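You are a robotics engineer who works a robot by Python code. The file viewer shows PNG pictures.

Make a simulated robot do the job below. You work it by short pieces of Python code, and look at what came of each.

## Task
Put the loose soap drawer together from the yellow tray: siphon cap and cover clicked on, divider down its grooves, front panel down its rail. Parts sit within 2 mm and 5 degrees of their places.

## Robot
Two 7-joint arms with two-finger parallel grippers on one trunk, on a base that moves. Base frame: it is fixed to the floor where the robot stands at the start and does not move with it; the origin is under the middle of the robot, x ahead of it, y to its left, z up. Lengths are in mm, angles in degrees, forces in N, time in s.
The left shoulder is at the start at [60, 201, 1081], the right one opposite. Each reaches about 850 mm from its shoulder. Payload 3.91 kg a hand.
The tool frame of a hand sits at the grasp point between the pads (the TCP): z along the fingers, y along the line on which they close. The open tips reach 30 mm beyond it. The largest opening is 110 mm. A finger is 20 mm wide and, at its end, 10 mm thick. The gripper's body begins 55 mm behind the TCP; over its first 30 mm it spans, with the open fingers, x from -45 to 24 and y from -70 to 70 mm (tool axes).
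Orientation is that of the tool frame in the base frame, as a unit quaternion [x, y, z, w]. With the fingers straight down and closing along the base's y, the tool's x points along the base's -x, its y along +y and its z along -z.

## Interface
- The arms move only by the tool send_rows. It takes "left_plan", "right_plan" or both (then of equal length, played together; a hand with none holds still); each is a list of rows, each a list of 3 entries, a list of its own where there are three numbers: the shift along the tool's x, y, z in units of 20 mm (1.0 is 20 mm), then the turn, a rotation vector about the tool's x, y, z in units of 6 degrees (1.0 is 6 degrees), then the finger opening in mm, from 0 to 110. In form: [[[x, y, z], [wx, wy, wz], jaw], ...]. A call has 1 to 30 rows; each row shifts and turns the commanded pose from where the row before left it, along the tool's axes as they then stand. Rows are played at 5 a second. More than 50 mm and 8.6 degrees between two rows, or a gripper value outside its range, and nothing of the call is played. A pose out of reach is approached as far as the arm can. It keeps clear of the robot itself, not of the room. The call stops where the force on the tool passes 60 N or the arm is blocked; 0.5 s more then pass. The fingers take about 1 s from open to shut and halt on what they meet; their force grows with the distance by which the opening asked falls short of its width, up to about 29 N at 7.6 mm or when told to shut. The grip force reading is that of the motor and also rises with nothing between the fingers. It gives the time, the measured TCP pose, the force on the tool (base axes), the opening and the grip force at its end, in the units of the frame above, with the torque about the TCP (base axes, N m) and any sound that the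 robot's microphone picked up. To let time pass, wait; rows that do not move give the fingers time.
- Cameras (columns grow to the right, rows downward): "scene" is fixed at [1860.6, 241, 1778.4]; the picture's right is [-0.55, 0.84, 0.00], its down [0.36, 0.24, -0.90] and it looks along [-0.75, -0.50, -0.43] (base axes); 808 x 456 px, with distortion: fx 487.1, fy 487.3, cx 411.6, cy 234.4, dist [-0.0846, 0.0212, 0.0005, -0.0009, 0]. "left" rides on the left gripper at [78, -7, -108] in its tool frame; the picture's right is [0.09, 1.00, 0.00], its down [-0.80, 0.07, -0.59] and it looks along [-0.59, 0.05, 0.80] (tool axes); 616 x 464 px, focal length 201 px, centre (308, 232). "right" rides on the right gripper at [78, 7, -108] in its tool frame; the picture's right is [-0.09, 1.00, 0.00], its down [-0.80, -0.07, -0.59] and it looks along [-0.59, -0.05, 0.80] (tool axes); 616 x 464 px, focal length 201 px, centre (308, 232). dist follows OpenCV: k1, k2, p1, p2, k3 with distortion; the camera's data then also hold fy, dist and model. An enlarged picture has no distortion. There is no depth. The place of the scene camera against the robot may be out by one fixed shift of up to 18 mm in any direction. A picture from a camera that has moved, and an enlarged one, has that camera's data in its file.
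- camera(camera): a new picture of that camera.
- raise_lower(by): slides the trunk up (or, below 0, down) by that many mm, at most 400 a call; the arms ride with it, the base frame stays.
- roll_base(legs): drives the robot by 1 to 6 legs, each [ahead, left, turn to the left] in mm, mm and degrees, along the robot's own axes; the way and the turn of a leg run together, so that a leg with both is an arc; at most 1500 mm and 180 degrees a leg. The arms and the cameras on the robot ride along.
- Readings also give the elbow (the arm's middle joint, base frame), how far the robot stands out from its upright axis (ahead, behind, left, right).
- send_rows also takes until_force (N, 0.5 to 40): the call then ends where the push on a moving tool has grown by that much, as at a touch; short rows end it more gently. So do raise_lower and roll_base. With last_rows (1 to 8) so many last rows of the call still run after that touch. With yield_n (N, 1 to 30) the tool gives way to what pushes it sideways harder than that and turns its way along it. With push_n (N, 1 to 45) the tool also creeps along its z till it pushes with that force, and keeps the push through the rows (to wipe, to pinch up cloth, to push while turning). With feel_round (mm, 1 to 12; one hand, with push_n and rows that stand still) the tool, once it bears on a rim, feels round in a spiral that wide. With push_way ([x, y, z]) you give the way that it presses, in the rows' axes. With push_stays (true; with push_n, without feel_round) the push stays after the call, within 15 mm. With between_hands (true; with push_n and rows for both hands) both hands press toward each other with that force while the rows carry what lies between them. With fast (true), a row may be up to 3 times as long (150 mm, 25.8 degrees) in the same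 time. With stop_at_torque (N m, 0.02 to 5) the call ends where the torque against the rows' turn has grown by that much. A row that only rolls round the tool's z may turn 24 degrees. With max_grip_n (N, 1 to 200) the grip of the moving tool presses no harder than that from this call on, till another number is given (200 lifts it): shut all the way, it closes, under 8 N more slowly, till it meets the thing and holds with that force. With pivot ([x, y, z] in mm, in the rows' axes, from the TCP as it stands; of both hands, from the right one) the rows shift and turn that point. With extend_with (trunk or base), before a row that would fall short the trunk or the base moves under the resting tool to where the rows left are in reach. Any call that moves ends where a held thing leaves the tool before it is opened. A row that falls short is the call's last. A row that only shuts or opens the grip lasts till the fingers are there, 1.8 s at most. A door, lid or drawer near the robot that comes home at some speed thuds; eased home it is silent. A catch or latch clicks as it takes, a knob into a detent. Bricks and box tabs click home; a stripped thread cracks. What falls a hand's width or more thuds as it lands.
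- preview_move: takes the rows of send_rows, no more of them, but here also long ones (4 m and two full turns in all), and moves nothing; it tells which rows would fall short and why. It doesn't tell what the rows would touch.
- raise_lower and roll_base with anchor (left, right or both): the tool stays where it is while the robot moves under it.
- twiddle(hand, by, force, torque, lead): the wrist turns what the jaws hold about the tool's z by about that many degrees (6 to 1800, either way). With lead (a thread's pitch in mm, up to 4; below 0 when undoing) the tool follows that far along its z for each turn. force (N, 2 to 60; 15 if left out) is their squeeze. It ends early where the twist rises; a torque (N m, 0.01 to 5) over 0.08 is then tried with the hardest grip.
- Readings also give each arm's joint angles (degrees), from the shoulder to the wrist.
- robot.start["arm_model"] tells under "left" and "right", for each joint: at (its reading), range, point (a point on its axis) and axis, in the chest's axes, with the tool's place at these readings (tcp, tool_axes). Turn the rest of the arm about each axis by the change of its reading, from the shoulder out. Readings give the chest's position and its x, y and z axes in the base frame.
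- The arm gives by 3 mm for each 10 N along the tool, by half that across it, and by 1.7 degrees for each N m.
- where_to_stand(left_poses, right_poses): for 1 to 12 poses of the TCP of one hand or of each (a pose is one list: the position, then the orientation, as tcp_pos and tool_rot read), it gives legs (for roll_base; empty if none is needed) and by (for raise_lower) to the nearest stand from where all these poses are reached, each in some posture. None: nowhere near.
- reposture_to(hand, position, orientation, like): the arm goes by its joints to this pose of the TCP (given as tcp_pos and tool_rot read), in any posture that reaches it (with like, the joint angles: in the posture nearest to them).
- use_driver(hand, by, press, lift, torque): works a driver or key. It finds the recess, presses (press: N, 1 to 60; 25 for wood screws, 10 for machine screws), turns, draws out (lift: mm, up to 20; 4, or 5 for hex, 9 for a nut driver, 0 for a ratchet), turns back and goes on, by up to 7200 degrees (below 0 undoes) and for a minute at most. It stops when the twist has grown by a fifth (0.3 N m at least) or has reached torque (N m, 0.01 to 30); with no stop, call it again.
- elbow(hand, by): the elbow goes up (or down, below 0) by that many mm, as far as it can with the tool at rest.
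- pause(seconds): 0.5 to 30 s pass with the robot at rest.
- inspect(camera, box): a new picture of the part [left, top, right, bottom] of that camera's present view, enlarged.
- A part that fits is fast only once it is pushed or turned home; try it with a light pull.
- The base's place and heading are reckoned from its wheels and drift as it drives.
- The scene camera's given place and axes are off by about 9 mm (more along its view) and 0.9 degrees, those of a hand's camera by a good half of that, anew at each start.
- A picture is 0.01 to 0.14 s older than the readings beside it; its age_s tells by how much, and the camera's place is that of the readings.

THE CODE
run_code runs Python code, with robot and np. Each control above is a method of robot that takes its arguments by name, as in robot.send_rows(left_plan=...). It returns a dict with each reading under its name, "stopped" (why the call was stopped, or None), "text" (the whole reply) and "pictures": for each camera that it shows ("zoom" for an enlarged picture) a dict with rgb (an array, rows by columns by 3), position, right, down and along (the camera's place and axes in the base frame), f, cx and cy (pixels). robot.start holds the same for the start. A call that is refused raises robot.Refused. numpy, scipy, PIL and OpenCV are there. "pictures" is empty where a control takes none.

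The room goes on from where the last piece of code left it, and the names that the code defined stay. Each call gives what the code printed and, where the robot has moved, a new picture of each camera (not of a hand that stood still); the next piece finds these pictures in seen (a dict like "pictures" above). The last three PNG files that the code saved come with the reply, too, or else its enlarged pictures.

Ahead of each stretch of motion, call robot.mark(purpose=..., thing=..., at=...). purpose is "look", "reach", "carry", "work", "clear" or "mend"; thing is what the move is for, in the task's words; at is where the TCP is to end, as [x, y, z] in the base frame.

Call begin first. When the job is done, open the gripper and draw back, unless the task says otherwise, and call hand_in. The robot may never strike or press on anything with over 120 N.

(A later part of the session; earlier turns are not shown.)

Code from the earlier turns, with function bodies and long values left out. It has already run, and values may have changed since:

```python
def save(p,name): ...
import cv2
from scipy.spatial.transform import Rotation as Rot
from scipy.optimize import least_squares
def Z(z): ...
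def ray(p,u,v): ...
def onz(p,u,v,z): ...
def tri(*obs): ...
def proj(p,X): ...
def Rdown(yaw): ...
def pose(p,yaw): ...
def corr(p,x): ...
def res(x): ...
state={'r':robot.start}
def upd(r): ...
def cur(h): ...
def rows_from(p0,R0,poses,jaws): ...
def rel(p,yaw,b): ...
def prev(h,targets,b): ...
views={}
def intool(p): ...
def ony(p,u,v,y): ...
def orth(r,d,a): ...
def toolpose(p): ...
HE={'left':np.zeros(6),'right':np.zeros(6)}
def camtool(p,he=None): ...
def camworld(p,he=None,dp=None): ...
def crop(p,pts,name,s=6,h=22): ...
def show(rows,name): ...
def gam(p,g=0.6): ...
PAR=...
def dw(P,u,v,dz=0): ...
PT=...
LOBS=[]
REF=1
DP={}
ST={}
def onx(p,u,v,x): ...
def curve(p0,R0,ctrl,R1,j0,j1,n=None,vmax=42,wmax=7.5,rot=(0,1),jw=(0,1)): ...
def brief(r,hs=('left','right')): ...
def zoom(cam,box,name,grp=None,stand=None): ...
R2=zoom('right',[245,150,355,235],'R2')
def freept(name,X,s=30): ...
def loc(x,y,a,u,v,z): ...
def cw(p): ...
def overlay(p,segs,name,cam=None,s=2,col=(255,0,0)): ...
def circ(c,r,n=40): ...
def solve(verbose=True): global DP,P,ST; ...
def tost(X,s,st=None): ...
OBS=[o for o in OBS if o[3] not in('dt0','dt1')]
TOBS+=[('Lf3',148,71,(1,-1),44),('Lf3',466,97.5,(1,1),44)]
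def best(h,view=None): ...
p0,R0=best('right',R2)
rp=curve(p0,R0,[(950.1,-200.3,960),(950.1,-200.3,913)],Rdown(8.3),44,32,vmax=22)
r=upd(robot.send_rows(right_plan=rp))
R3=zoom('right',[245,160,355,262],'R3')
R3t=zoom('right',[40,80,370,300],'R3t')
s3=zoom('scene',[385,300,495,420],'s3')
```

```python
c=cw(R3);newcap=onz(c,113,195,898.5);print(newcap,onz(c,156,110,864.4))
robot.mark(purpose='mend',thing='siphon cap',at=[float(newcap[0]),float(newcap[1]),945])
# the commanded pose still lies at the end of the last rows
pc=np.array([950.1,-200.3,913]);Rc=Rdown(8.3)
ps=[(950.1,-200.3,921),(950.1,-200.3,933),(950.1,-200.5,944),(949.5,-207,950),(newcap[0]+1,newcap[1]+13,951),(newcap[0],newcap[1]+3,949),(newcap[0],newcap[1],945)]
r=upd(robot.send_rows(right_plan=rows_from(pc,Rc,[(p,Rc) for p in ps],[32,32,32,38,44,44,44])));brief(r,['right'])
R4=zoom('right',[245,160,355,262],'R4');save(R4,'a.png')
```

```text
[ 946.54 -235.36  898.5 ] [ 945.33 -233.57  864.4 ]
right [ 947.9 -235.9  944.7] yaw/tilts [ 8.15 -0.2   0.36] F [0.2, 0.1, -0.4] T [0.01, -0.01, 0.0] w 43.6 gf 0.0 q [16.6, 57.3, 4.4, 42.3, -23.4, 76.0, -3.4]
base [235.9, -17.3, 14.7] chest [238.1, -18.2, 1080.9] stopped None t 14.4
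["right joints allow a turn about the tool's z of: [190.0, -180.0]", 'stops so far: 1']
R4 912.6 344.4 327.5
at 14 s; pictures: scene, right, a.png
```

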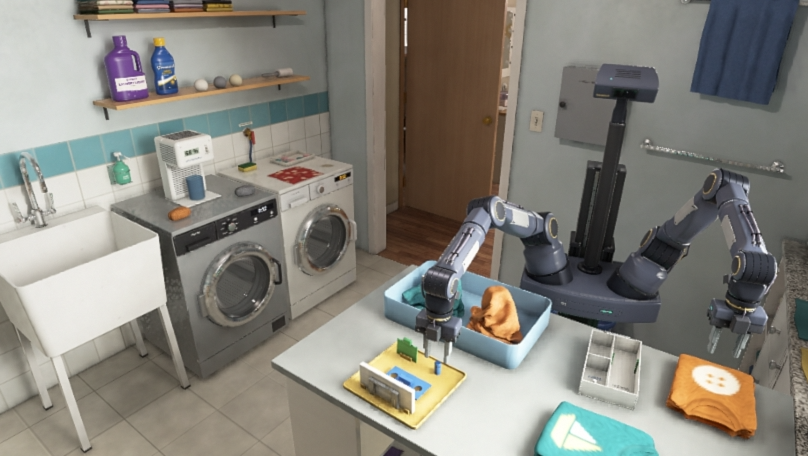

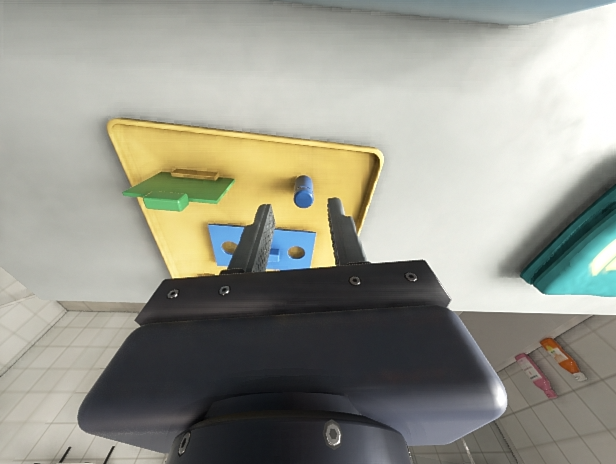

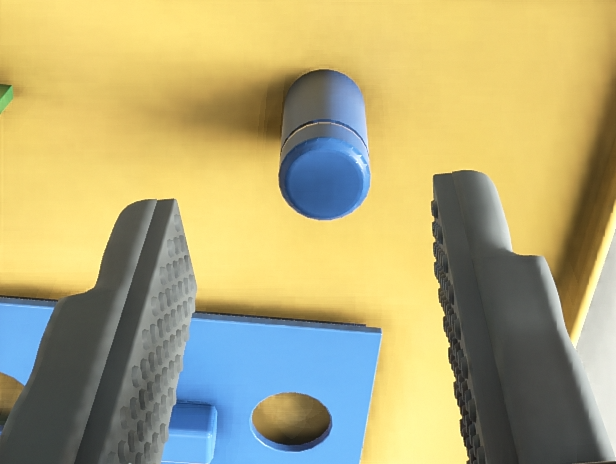

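```python
from scipy.spatial import ConvexHull
from scipy.ndimage import map_coordinates, gaussian_filter
def capmodel(c,r,h,R=None,rt=2.2):
    a=np.linspace(0,2*np.pi,60,endpoint=False);pts=[]
    for rr,z in [(r,0)]+[(r-rt+rt*np.cos(t),h-rt+rt*np.sin(t)) for t in np.linspace(0,np.pi/2,4)]:
        pts.append(np.c_[rr*np.cos(a),rr*np.sin(a),z+0*a])
    pts=np.vstack(pts)
    if R is not None: pts=R.apply(pts)
    return pts+c
def hulldist(uv,pts):
    H=ConvexHull(uv);return (pts@H.equations[:,:2].T+H.equations[:,2]).max(1)
def bluecont(p,seed,thr=-25):
    im=np.asarray(p['rgb']).astype(float);m=((im[...,2]-im[...,0])>thr).astype(np.uint8)
    n,lab=cv2.connectedComponents(m);m=(lab==lab[seed[1],seed[0]]).astype(np.uint8)
    cs,_=cv2.findContours(m,cv2.RETR_EXTERNAL,cv2.CHAIN_APPROX_NONE);return max(cs,key=len)[:,0].astype(float)+0.5
for V,seed in ((R2,(328,160)),(R4,(324,180))):
    ct=bluecont(V,seed,-40);c=cw(V)
    s_=least_squares(lambda x:hulldist(proj(c,capmodel(np.array([x[0],x[1],864.4]),x[2],x[3])),ct)+0.5,[948,-200 if V is R2 else -235,9,34],loss='soft_l1')
    print(s_.x,s_.fun.std())
capfit=s_.x
overlay(R4,[circ([*capfit[:2],864.4],capfit[2]),circ([*capfit[:2],864.4+capfit[3]],capfit[2]-2.2),circ([*capfit[:2],864.4+capfit[3]-2.2],capfit[2]),[PT[n](P) for n in('cv00','cv01','cv11','cv10','cv00')]],'a.png')
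print(best('right',R4)[0])
```

```text
[ 949.92 -200.16    8.98   36.21] 0.49938565166617427
[ 946.02 -233.08    8.98   35.96] 0.6196081585769887
[ 948.39 -235.9   944.8 ]
at 14 s; pictures: a.png
```

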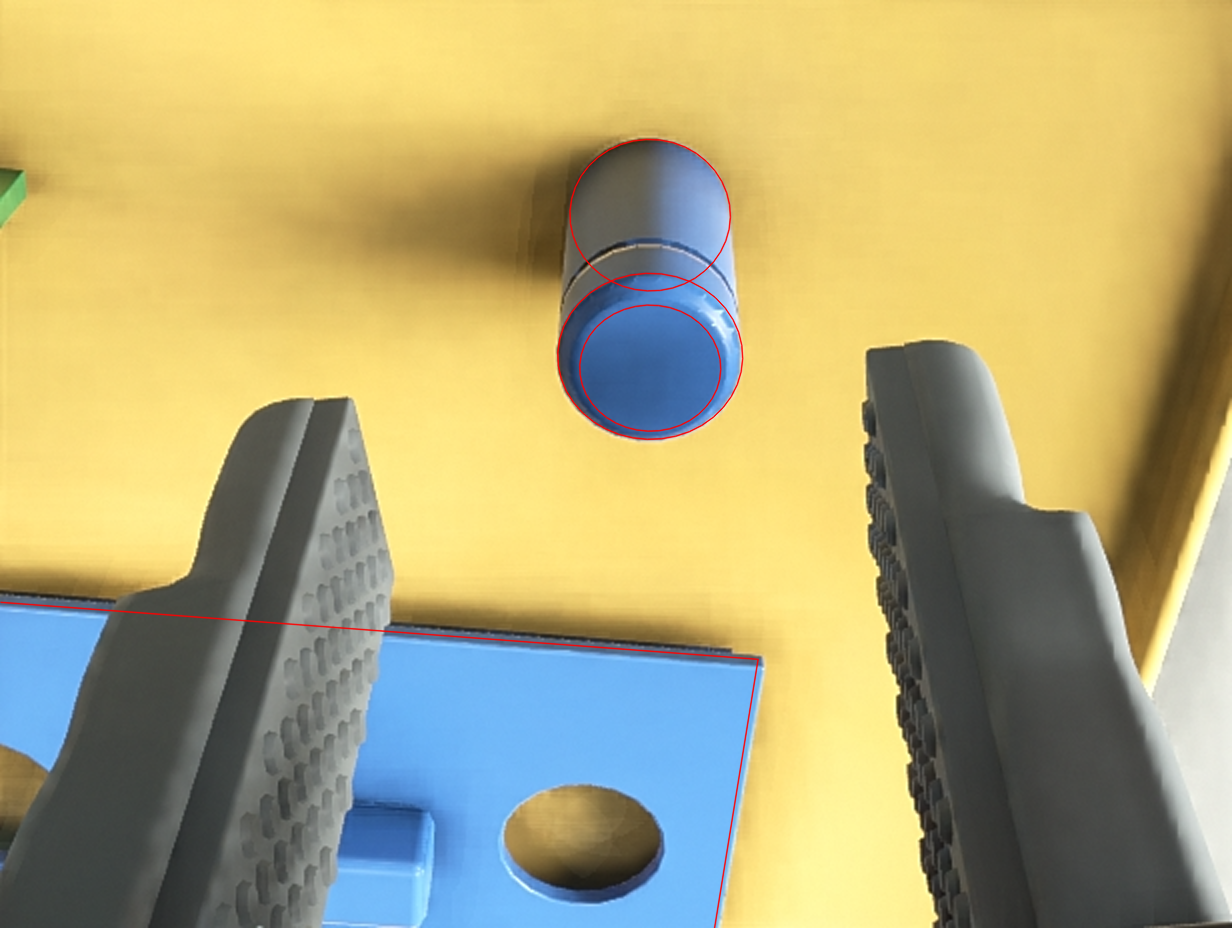

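```python
robot.mark(purpose='reach',thing='siphon cap',at=[946,-233,914])
p0,R0=best('right',R4)
rp=curve(p0,R0,[(946,-233.1,935),(946,-233.1,914)],Rdown(8.3),44,36,n=4)
r=upd(robot.send_rows(right_plan=rp,until_force=5));brief(r,['right'])
R5=zoom('right',[250,165,350,255],'R5')
overlay(R5,[circ([*capfit[:2],864.4],capfit[2]),circ([*capfit[:2],864.4+capfit[3]],capfit[2]-2.2),circ([*capfit[:2],864.4+capfit[3]-2.2],capfit[2]),[PT[n](P) for n in('cv00','cv01','cv11','cv10','cv00')]],'a.png')
def fitcap(V,seed,cam,x0,zb,thr=-40):
    ct=bluecont(V,seed,thr)
    s_=least_squares(lambda x:hulldist(proj(cam,capmodel(np.array([x[0],x[1],zb]),9,36)),ct)+0.5,x0,loss='soft_l1');return s_.x,s_.fun.std()
print(best('right',R5)[0])
```

```text
right [ 944.4 -233.2  914. ] yaw/tilts [ 8.38  0.33 -0.25] F [-0.3, 0.5, 0.3] T [-0.01, -0.02, -0.02] w 36.1 gf 0.0 q [17.6, 59.3, 5.7, 44.2, -25.7, 73.0, -1.7]
base [235.9, -17.3, 14.7] chest [238.0, -18.1, 1080.8] stopped None t 16.9
["right joints allow a turn about the tool's z of: [190.0, -180.0]", 'stops so far: 1']
R5 1034.2 349.2 345.4
[ 945.3  -232.8   914.73]
at 17 s; pictures: scene, right, a.png
```

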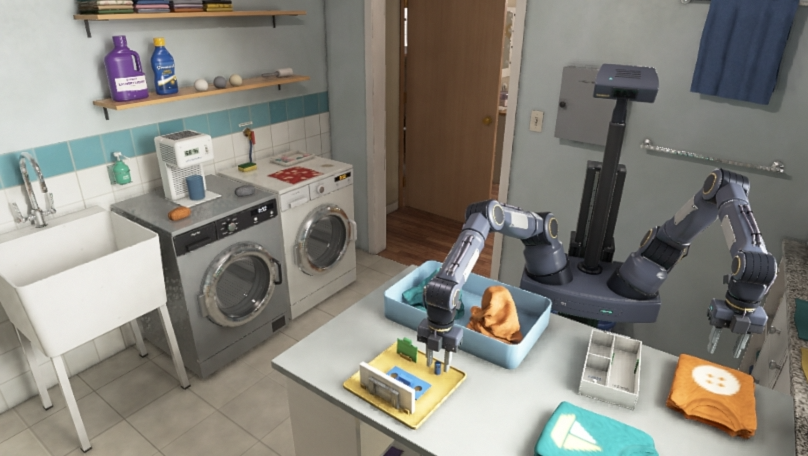

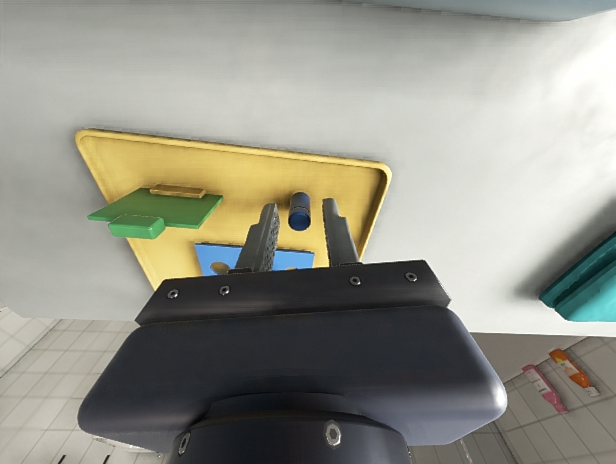

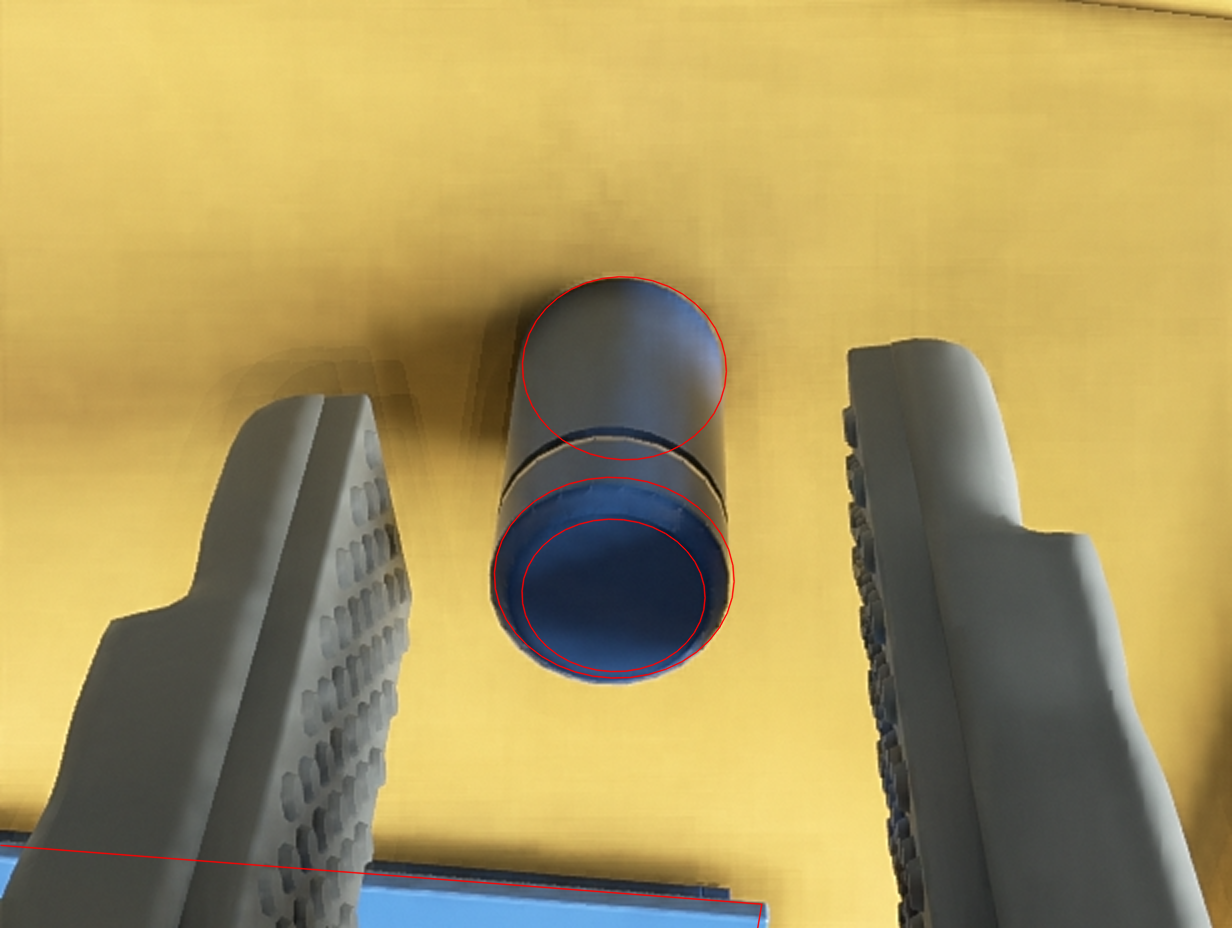

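```python
r=upd(robot.send_rows(right_plan=[[[0,0,0],[0,0,0],0]]));brief(r,['right'])
R6=zoom('right',[255,170,345,250],'R6')
t6,Q6=best('right',R6);print(t6)
overlay(R6,[circ([*capfit[:2],864.4],capfit[2]),circ([*capfit[:2],864.4+capfit[3]],capfit[2]-2.2),circ([*capfit[:2],864.4+capfit[3]-2.2],capfit[2])],'a.png')
```

```text
right [ 944.7 -233.6  914.1] yaw/tilts [ 8.38  0.22 -0.13] F [-0.4, 0.4, -0.2] T [-0.03, 0.01, 0.02] w 16.9 gf 28.7 q [17.7, 59.2, 5.7, 44.3, -25.6, 72.9, -1.9]
base [235.9, -17.3, 14.7] chest [238.0, -18.1, 1080.8] stopped None t 17.8
["right joints allow a turn about the tool's z of: [190.0, -180.0]", 'stops so far: 1']
R6 1163.5 354.4 359.6
[ 945.78 -233.56  914.56]
at 18 s; pictures: scene, right, a.png
```

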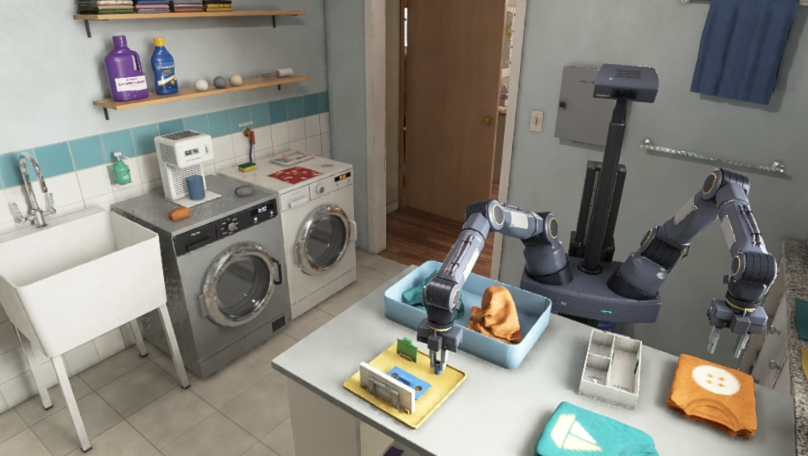

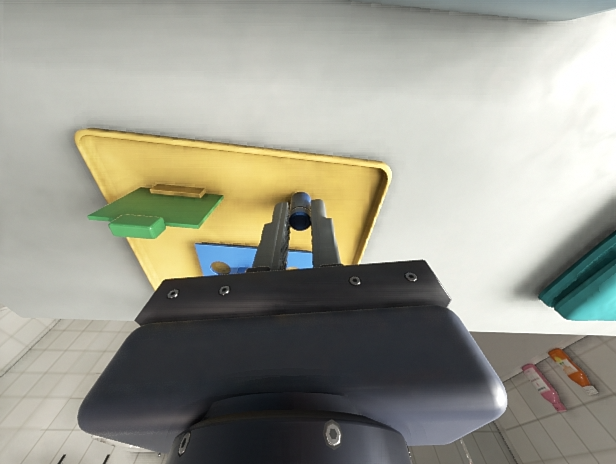

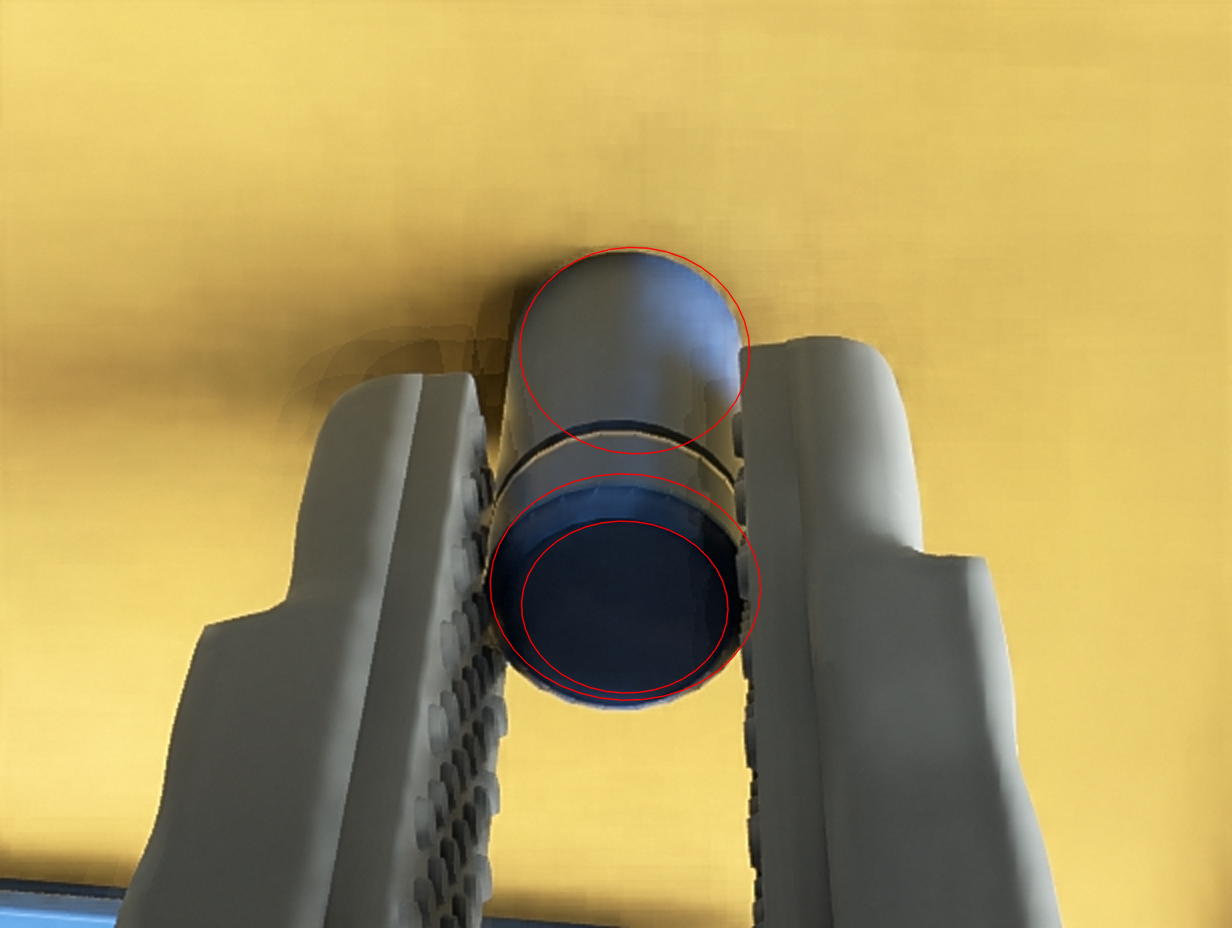

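```python
post=PT['post'](P)
robot.mark(purpose='carry',thing='siphon cap',at=[float(post[0]),float(post[1]),915])
rp=curve(t6,Q6,[(946,-233,1030),(900,-100,1030),(post[0],post[1],1040),(post[0]-0.6,post[1],975)],Rdown(8.3),0,0)
print(len(rp),robot.preview_move(right_plan=rp)['text'])
r=upd(robot.send_rows(right_plan=rp));brief(r)
R7=zoom('right',[255,160,345,240],'R7')
L7=zoom('left',[70,85,170,185],'L7')
R7t=zoom('right',[230,0,420,240],'R7t')
```

```text
16 every row is in reach
left [ 688.4  401.7 1069.1] yaw/tilts [14.36  0.34 -0.04] F [-0.1, 0.0, -0.3] T [0.03, 0.02, 0.02] w 44.0 gf 0.0 q [-6.3, 32.6, -13.9, 71.2, -13.1, 75.6, -2.3]
right [767.4 141.8 973.3] yaw/tilts [ 8.26 -0.12 -0.11] F [0.0, 0.3, 1.0] T [0.0, 0.0, -0.02] w 16.9 gf 29.1 q [-22.9, 57.7, 6.5, 64.4, -25.3, 69.5, 44.4]
base [235.9, -17.3, 14.7] chest [236.1, -16.6, 1082.1] stopped None t 22.1
["right joints allow a turn about the tool's z of: [160.0, -230.0]", 'stops so far: 1']
R7 1163.5 354.4 417.6
L7 930.8 1180.3 682.1
R7t 387.8 275.1 448.5
at 22 s; pictures: scene, right, 062_zoom.png, 063_zoom.png, 064_zoom.png
```

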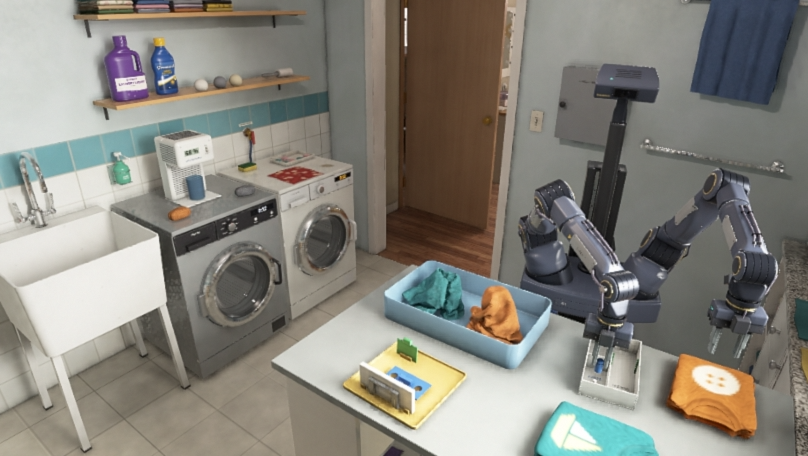

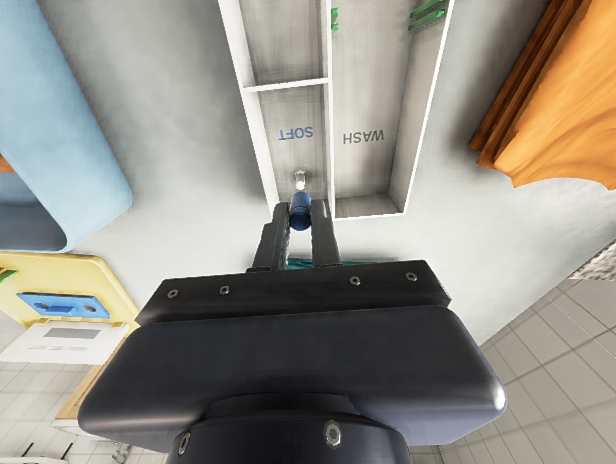

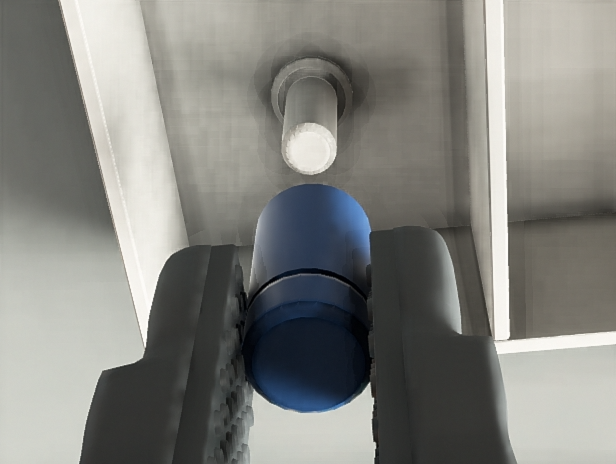

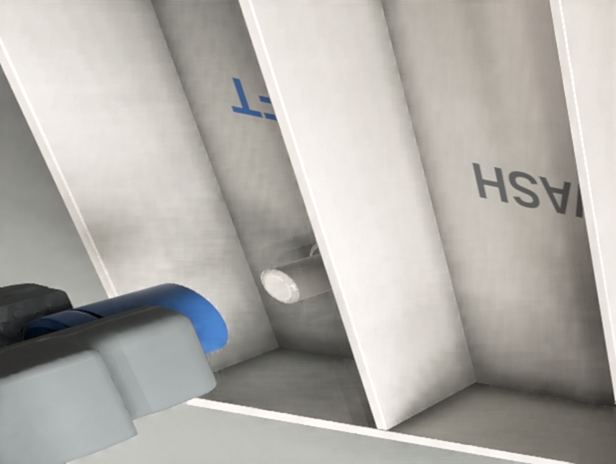

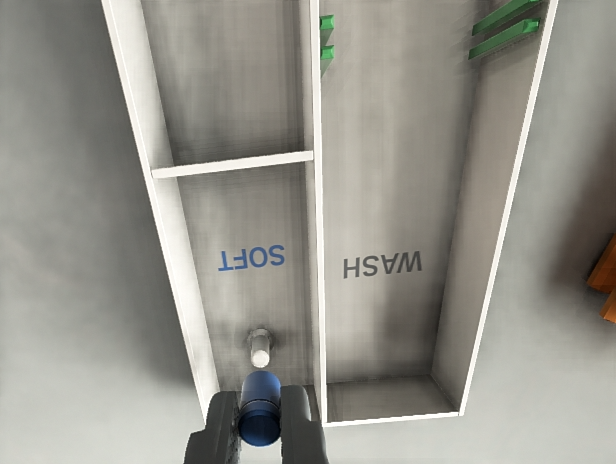

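```python
OBS+=[('R7',309.5,149,'post',1),('L7',280,286,'post',1.2),('R7t',463,415,'c11',1.5),('R7t',314,156,'cr1',1.5),('R7t',152,174,'cr0',1.5),('R7',502,341,'mid1',2),('L7',380,429,'mid1',2.5),
('R4',382,328,'cv01',2)]
TOBS+=[('R4',175,199,(1,-1),43.7),('R4',433,175,(1,1),43.7),('R7',237,245,(1,-1),16.9),('R7',370,232,(1,1),16.9)]
sol=solve();post=PT['post'](P);print('post',post)
t7,Q7=best('right',R7);print('tcp',t7)
ctR=bluecont(R7,(310,230),14);ctR=ctR[(ctR[:,1]<240)|((ctR[:,1]>385)&(abs(ctR[:,0]-308)<45))]
ctL=bluecont(L7,(190,300),25);ctL=ctL[((ctL[:,0]>214)&(ctL[:,1]<345))|((ctL[:,0]>100)&(ctL[:,1]<345-0.5*(230-ctL[:,0]))&(ctL[:,1]<303))]
cR,cL=cw(R7),cw(L7)
def fcap(x):
    M=capmodel(x[:3],9,36,Rot.from_rotvec(np.radians([x[3],x[4],0])))
    return np.r_[hulldist(proj(cR,M),ctR)+0.5,hulldist(proj(cL,M),ctL)+0.5,x[3:]*3]
s_=least_squares(fcap,[768,141,923,0,0],loss='soft_l1');print(s_.x,s_.fun.std(),'in tool',Q7.inv().apply(s_.x[:3]-t7),'post-cap',post-s_.x[:3])
cb=s_.x[:3]
segs=[circ(cb,9),circ(cb+[0,0,33.8],9),circ(post,4),circ(post-[0,0,1],5),circ(PT['postb'](P),8.5)]
overlay(R7,segs,'a.png');overlay(L7,segs,'b.png')
```

```text
ox=570.7(0.5) oy=78.6(0.6) hd=8.3(0.1) zt=909.5(0.9) W=138.9(0.4) Lg=239.4(0.6) mv=64.5(0.3) cu=119.8(0.5) pu=204.4(0.5) pv=32.9(0.4) ph=18.8(0.6) H=49.2(0.8) t=3.0(0.2) fw=9.6(0.1) fz=30.1(0.3) capx=949.3(0.9) capy=-200.2(0.5) capz=899.1(1.7) trz=865.3(1.6) dvx=941.8(1.0) dvy=-336.5(1.1) dva=-3.7(0.8) dvw=69.3(0.9) dvh=54.0(8.0) cvx=1030.8(1.4) cvy=-280.0(0.8) cva=-3.4(0.3) cvl=122.4(0.9) cvw=66.4(0.9) cvz=872.3(1.6) fo=0.8(0.1)
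HE {'left': array([ 3.17, -0.62, -9.36,  0.16, -0.14, -0.01]), 'right': array([ 6.54,  5.8 , -5.54, -0.6 , -0.21,  0.41])} [0.42 0.33 0.58 0.1  0.13 0.07 0.44 0.34 0.62 0.1  0.13 0.08]
ST {0: array([-0.88, -3.9 , -0.4 ])}
{'L0': [0.1, 0.1, 0.1], 'L1': [-0.1, 0.7, -0.3], 'L2': [-0.1, -0.6, 0.5], 'L7': [0.0, 0.1, 0.0], 'R0': [-0.1, -0.0, 0.0], 'R1': [0.3, -0.5, -0.1], 'R2': [-0.2, 0.1, -0.2], 'R4': [0.1, -0.2, 0.1], 'R7': [0.0, 0.4, -0.1]}
big [('L1t', 'cv01', [-0.4, 2.2])] rms 0.5041140695959002
post [768.22 140.61 890.69]
tcp [767.76 142.02 973.14]
[768.22 142.25 924.01   0.2   -0.75] 2.337229760962228 in tool [-0.38  0.31 49.13] post-cap [ -0.    -1.64 -33.32]
at 22 s; pictures: a.png, b.png
```

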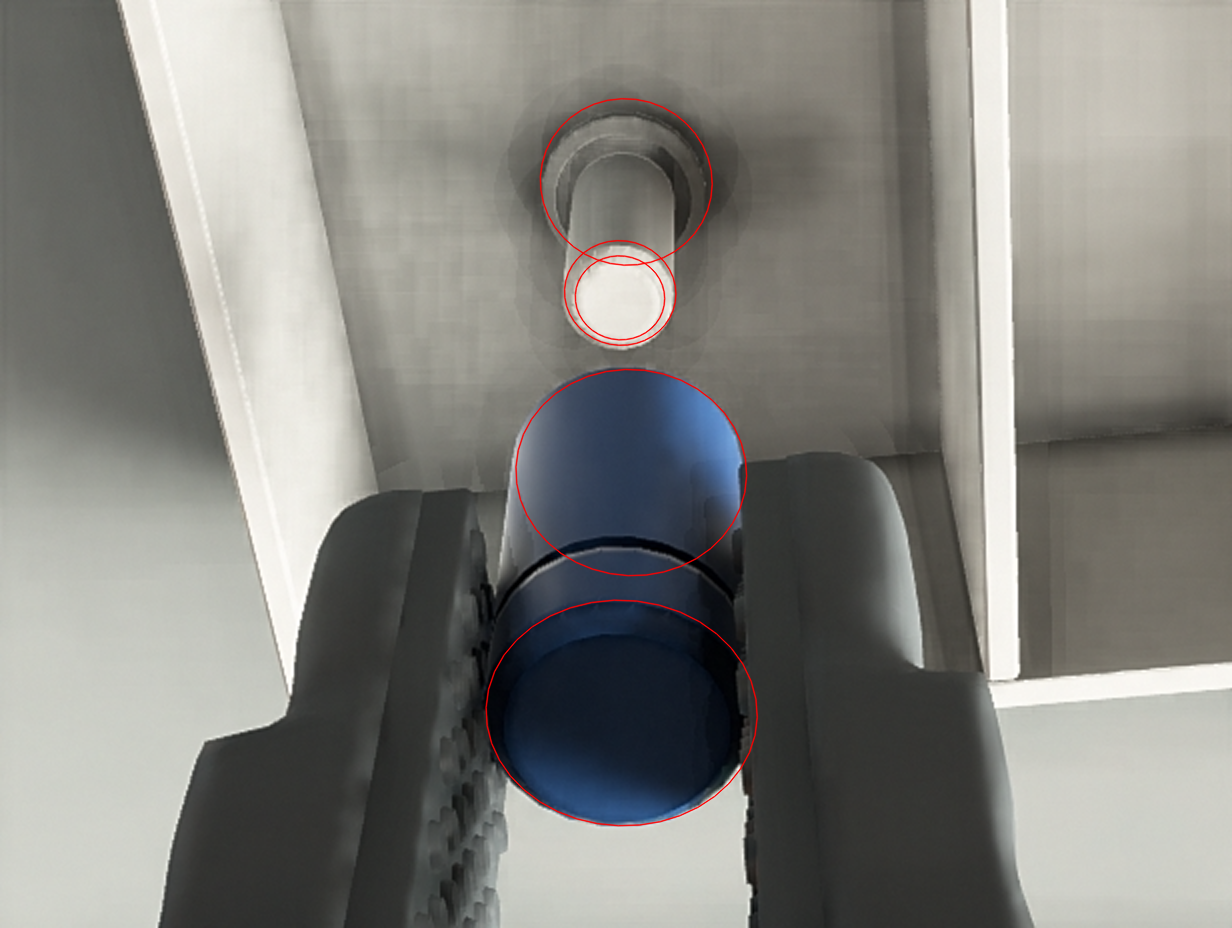

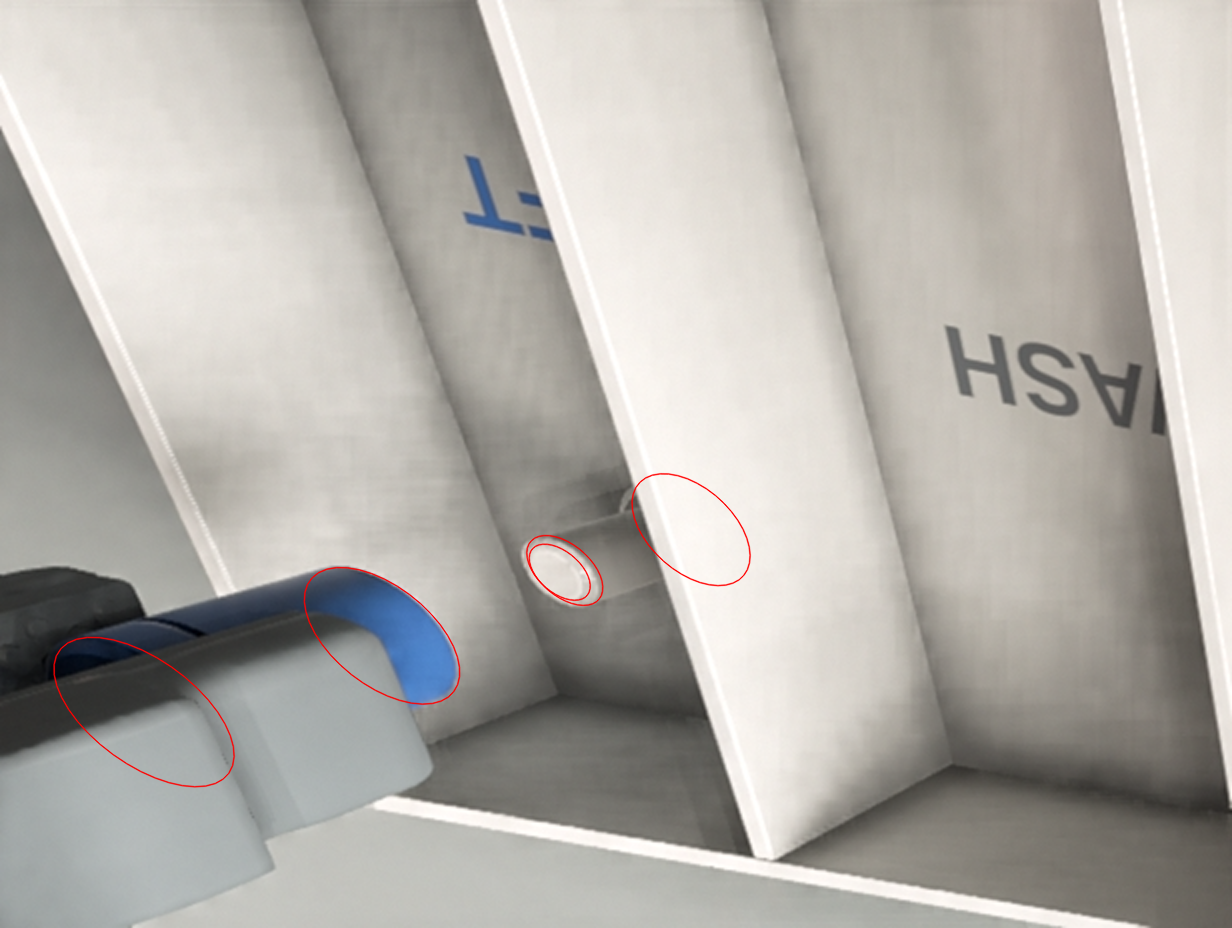

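```python
rp=curve(t7,Q7,[t7+[0,-1.35,-12],t7+[0,-1.35,-29.5]],Rdown(8.3),0,0,n=4)
r=upd(robot.send_rows(right_plan=rp,until_force=4));brief(r,['right'])
R8=zoom('right',[255,160,345,240],'R8')
L8=zoom('left',[70,105,160,180],'L8')
def edgepts(p,cam,model_uv,sel,rad=5):
    """strongest colour edge along the normals of a projected outline"""
    im=gaussian_filter(np.asarray(p['rgb']).astype(float),(0.8,0.8,0));H=ConvexHull(model_uv);V=model_uv[H.vertices];V=np.vstack([V,V[:1]])
    s=np.r_[0,np.cumsum(np.linalg.norm(np.diff(V,axis=0),axis=1))];t=np.arange(0,s[-1],2.);Pn=np.c_[np.interp(t,s,V[:,0]),np.interp(t,s,V[:,1])]
    T=np.roll(Pn,-1,0)-np.roll(Pn,1,0);N=np.c_[T[:,1],-T[:,0]];N/=np.linalg.norm(N,axis=1)[:,None];out=[]
    k=np.arange(-rad,rad+.01,.25)
    for q,n in zip(Pn,N):
        if not sel(*q): continue
        xy=q+k[:,None]*n-0.5;pr=np.array([map_coordinates(im[...,c],[xy[:,1],xy[:,0]],order=1) for c in range(3)])
        g=np.linalg.norm(np.gradient(pr,axis=1),axis=0);out.append(q+k[g.argmax()]*n)
    return np.array(out)
t8,Q8=best('right',R8);cb=t8+Q8.apply([-0.4,0,49.1]);print(t8,cb,post-cb)
segs=[circ(cb,9),circ(cb+[0,0,33.8],9),circ(post,4),circ(post-[0,0,1],5),circ(PT['postb'](P)+[0,0,3],8)]
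overlay(R8,segs,'a.png');overlay(L8,segs,'b.png')
```

```text
right [767.9 140.6 944.1] yaw/tilts [ 8.26 -0.12 -0.11] F [0.1, -0.8, -0.4] T [-0.01, 0.03, -0.02] w 16.9 gf 29.5 q [-22.2, 59.6, 5.8, 66.2, -25.8, 65.6, 44.9]
base [235.9, -17.3, 14.7] chest [236.1, -16.5, 1082.1] stopped None t 23.7
["right joints allow a turn about the tool's z of: [170.0, -230.0]", 'stops so far: 1']
R8 1163.5 354.4 417.6
L8 1241.1 1502.0 785.7
[768.63 140.35 944.93] [769.16 140.3  895.83] [-0.94  0.31 -5.14]
at 24 s; pictures: scene, right, a.png, b.png
```

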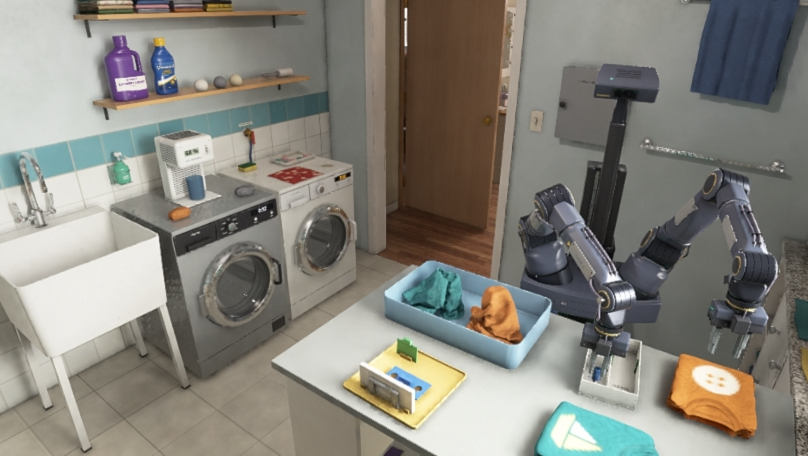

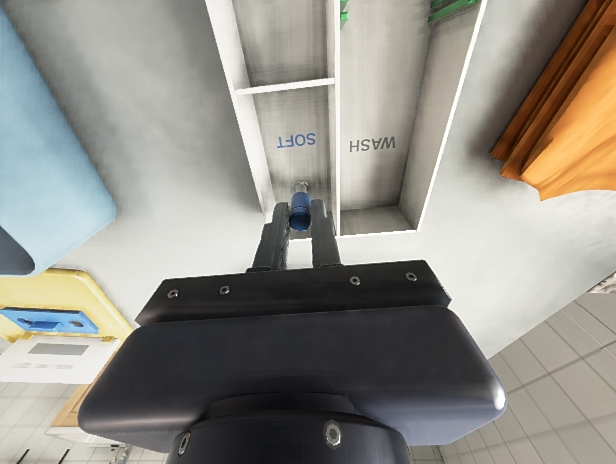

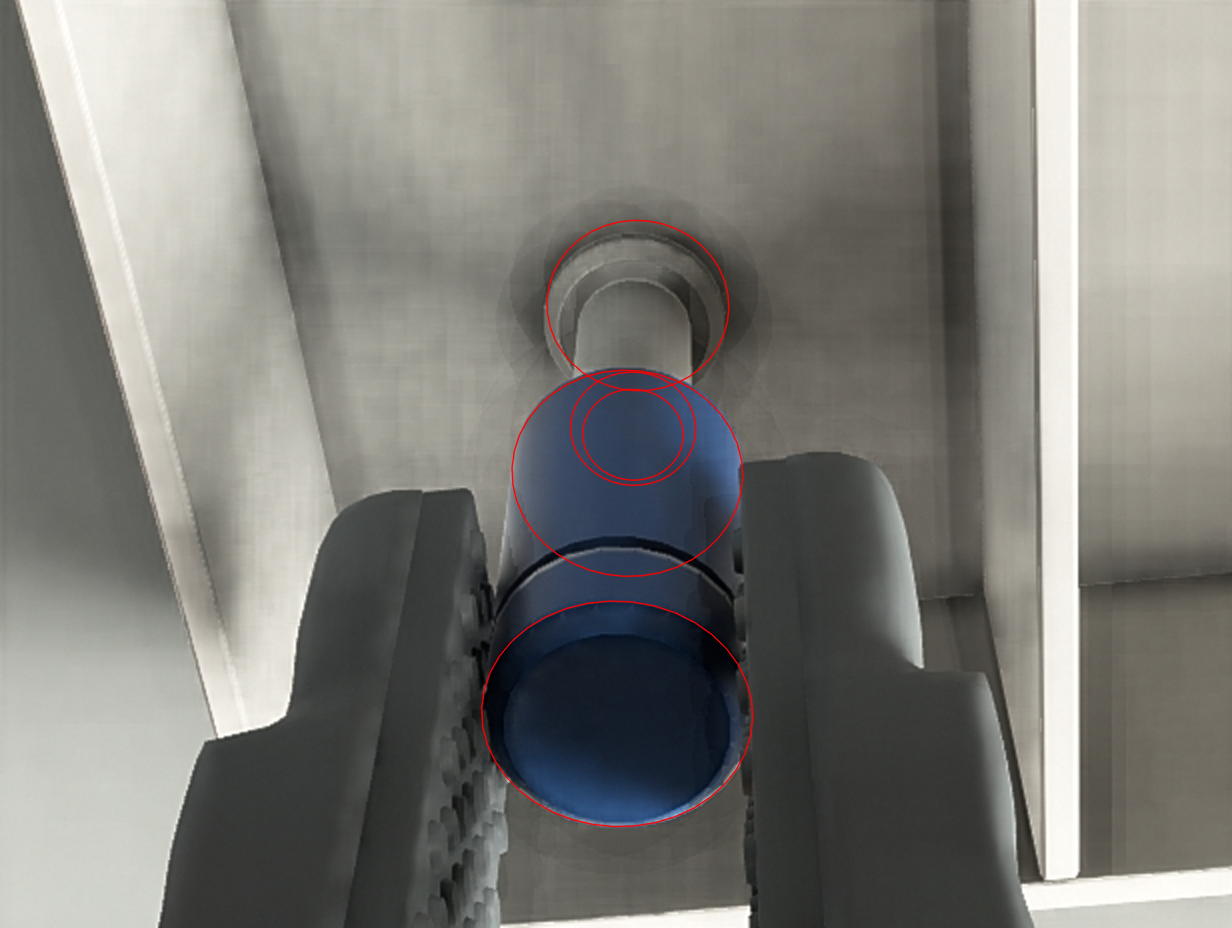

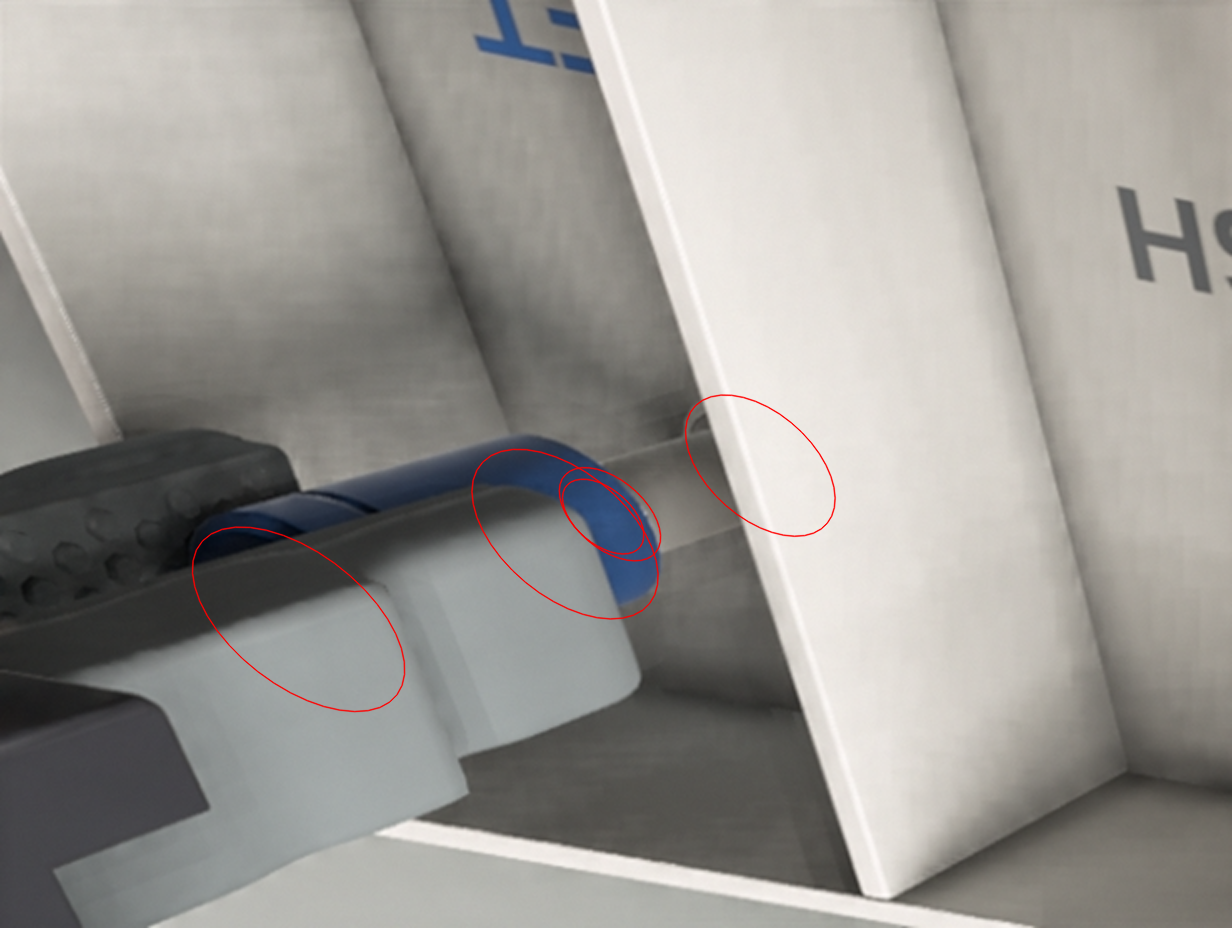

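```python
robot.mark(purpose='work',thing='siphon cap',at=[768,140.5,913])
rows=[[[-0.3/20,0,3/20],[0,0,0],0]]+[[[0,0,4/20],[0,0,0],0]]*8
r=upd(robot.send_rows(right_plan=rows,until_force=8));brief(r,['right'])
R9=zoom('right',[255,160,345,240],'R9')
L9=zoom('left',[70,105,160,180],'L9')
```

```text
right [768.4 139.9 916.4] yaw/tilts [8.15 0.01 0.11] F [1.0, 0.7, 1.2] T [0.0, -0.04, -0.03] w 16.9 gf 29.0 q [-20.3, 61.8, 7.2, 67.4, -27.8, 62.4, 45.9]
base [235.9, -17.3, 14.7] chest [236.1, -16.5, 1082.3] stopped stopped in row 9 (right hand): the force on the tool changed by as much as was asked; the commanded pose now lies on the row's line, as far along as the tool got t 26.2
["right joints allow a turn about the tool's z of: [170.0, -230.0]", 'heard: snap', 'stops so far: 1', "stopped in row 9 (right hand): the force on the tool changed by as much as was asked; the commanded pose now lies on the row's line, as far along as the tool got"]
R9 1163.5 354.4 417.6
L9 1241.1 1502.0 785.7
at 26 s; pictures: scene, right, 071_zoom.png, 072_zoom.png
```

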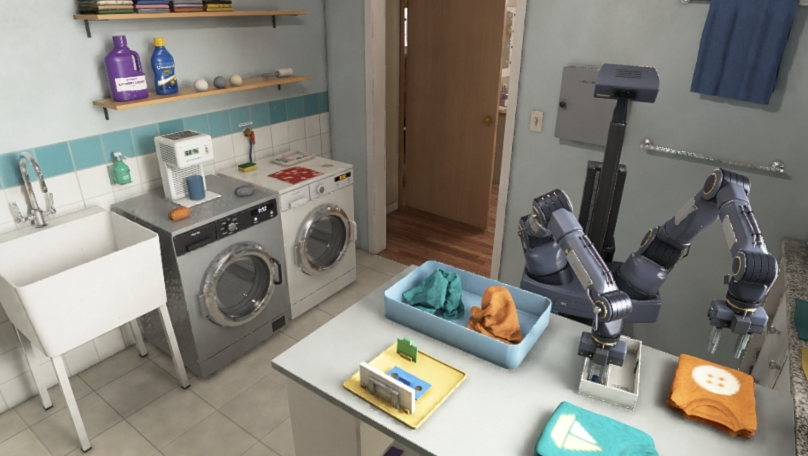

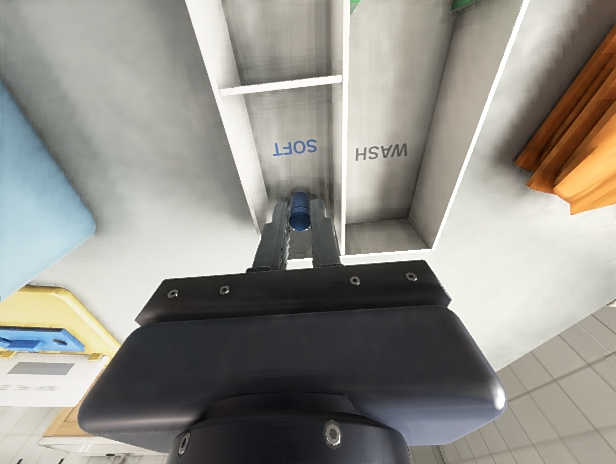

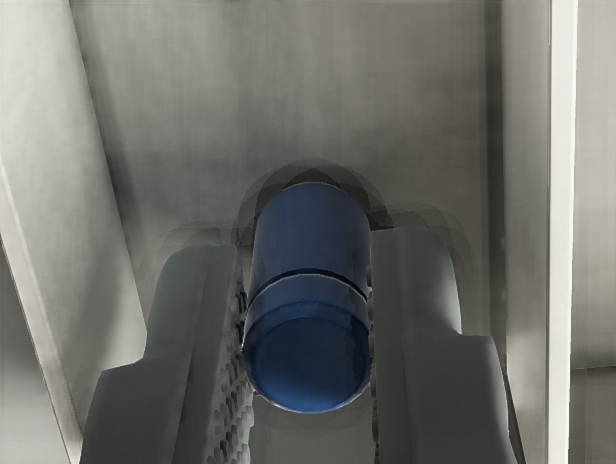

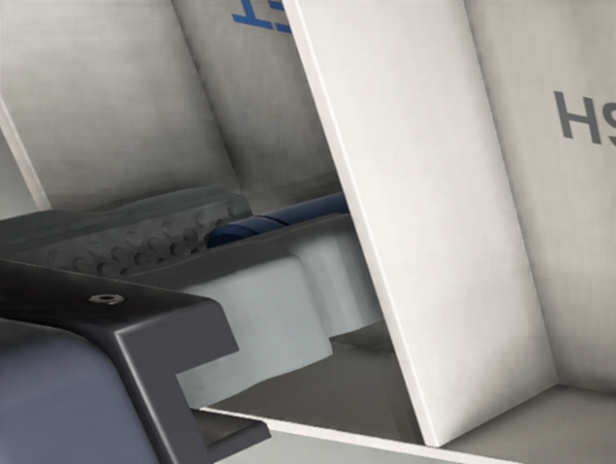

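```python
r=upd(robot.send_rows(right_plan=[[[0,0,2/20],[0,0,0],0]]*3,until_force=13));brief(r,['right'])
R10=zoom('right',[255,160,345,240],'R10','R10')
print(best('right',R10)[0],best('right',R9)[0])
print(np.abs(R10['rgb'].astype(int)-R9['rgb']).mean())
```

```text
right [768.4 140.  916.3] yaw/tilts [8.15 0.01 0.11] F [-1.6, -2.6, 10.4] T [-0.08, 0.0, -0.01] w 16.9 gf 28.7 q [-20.3, 62.0, 7.1, 67.1, -27.8, 62.6, 45.9]
base [235.9, -17.3, 14.7] chest [236.3, -17.6, 1080.8] stopped None t 27.1
["right joints allow a turn about the tool's z of: [170.0, -230.0]", 'stops so far: 1']
R10 1163.5 354.4 417.6
[769.   139.44 916.86] [768.99 139.35 916.91]
5.761937416032244
at 27 s; pictures: scene, 075_zoom.png
```

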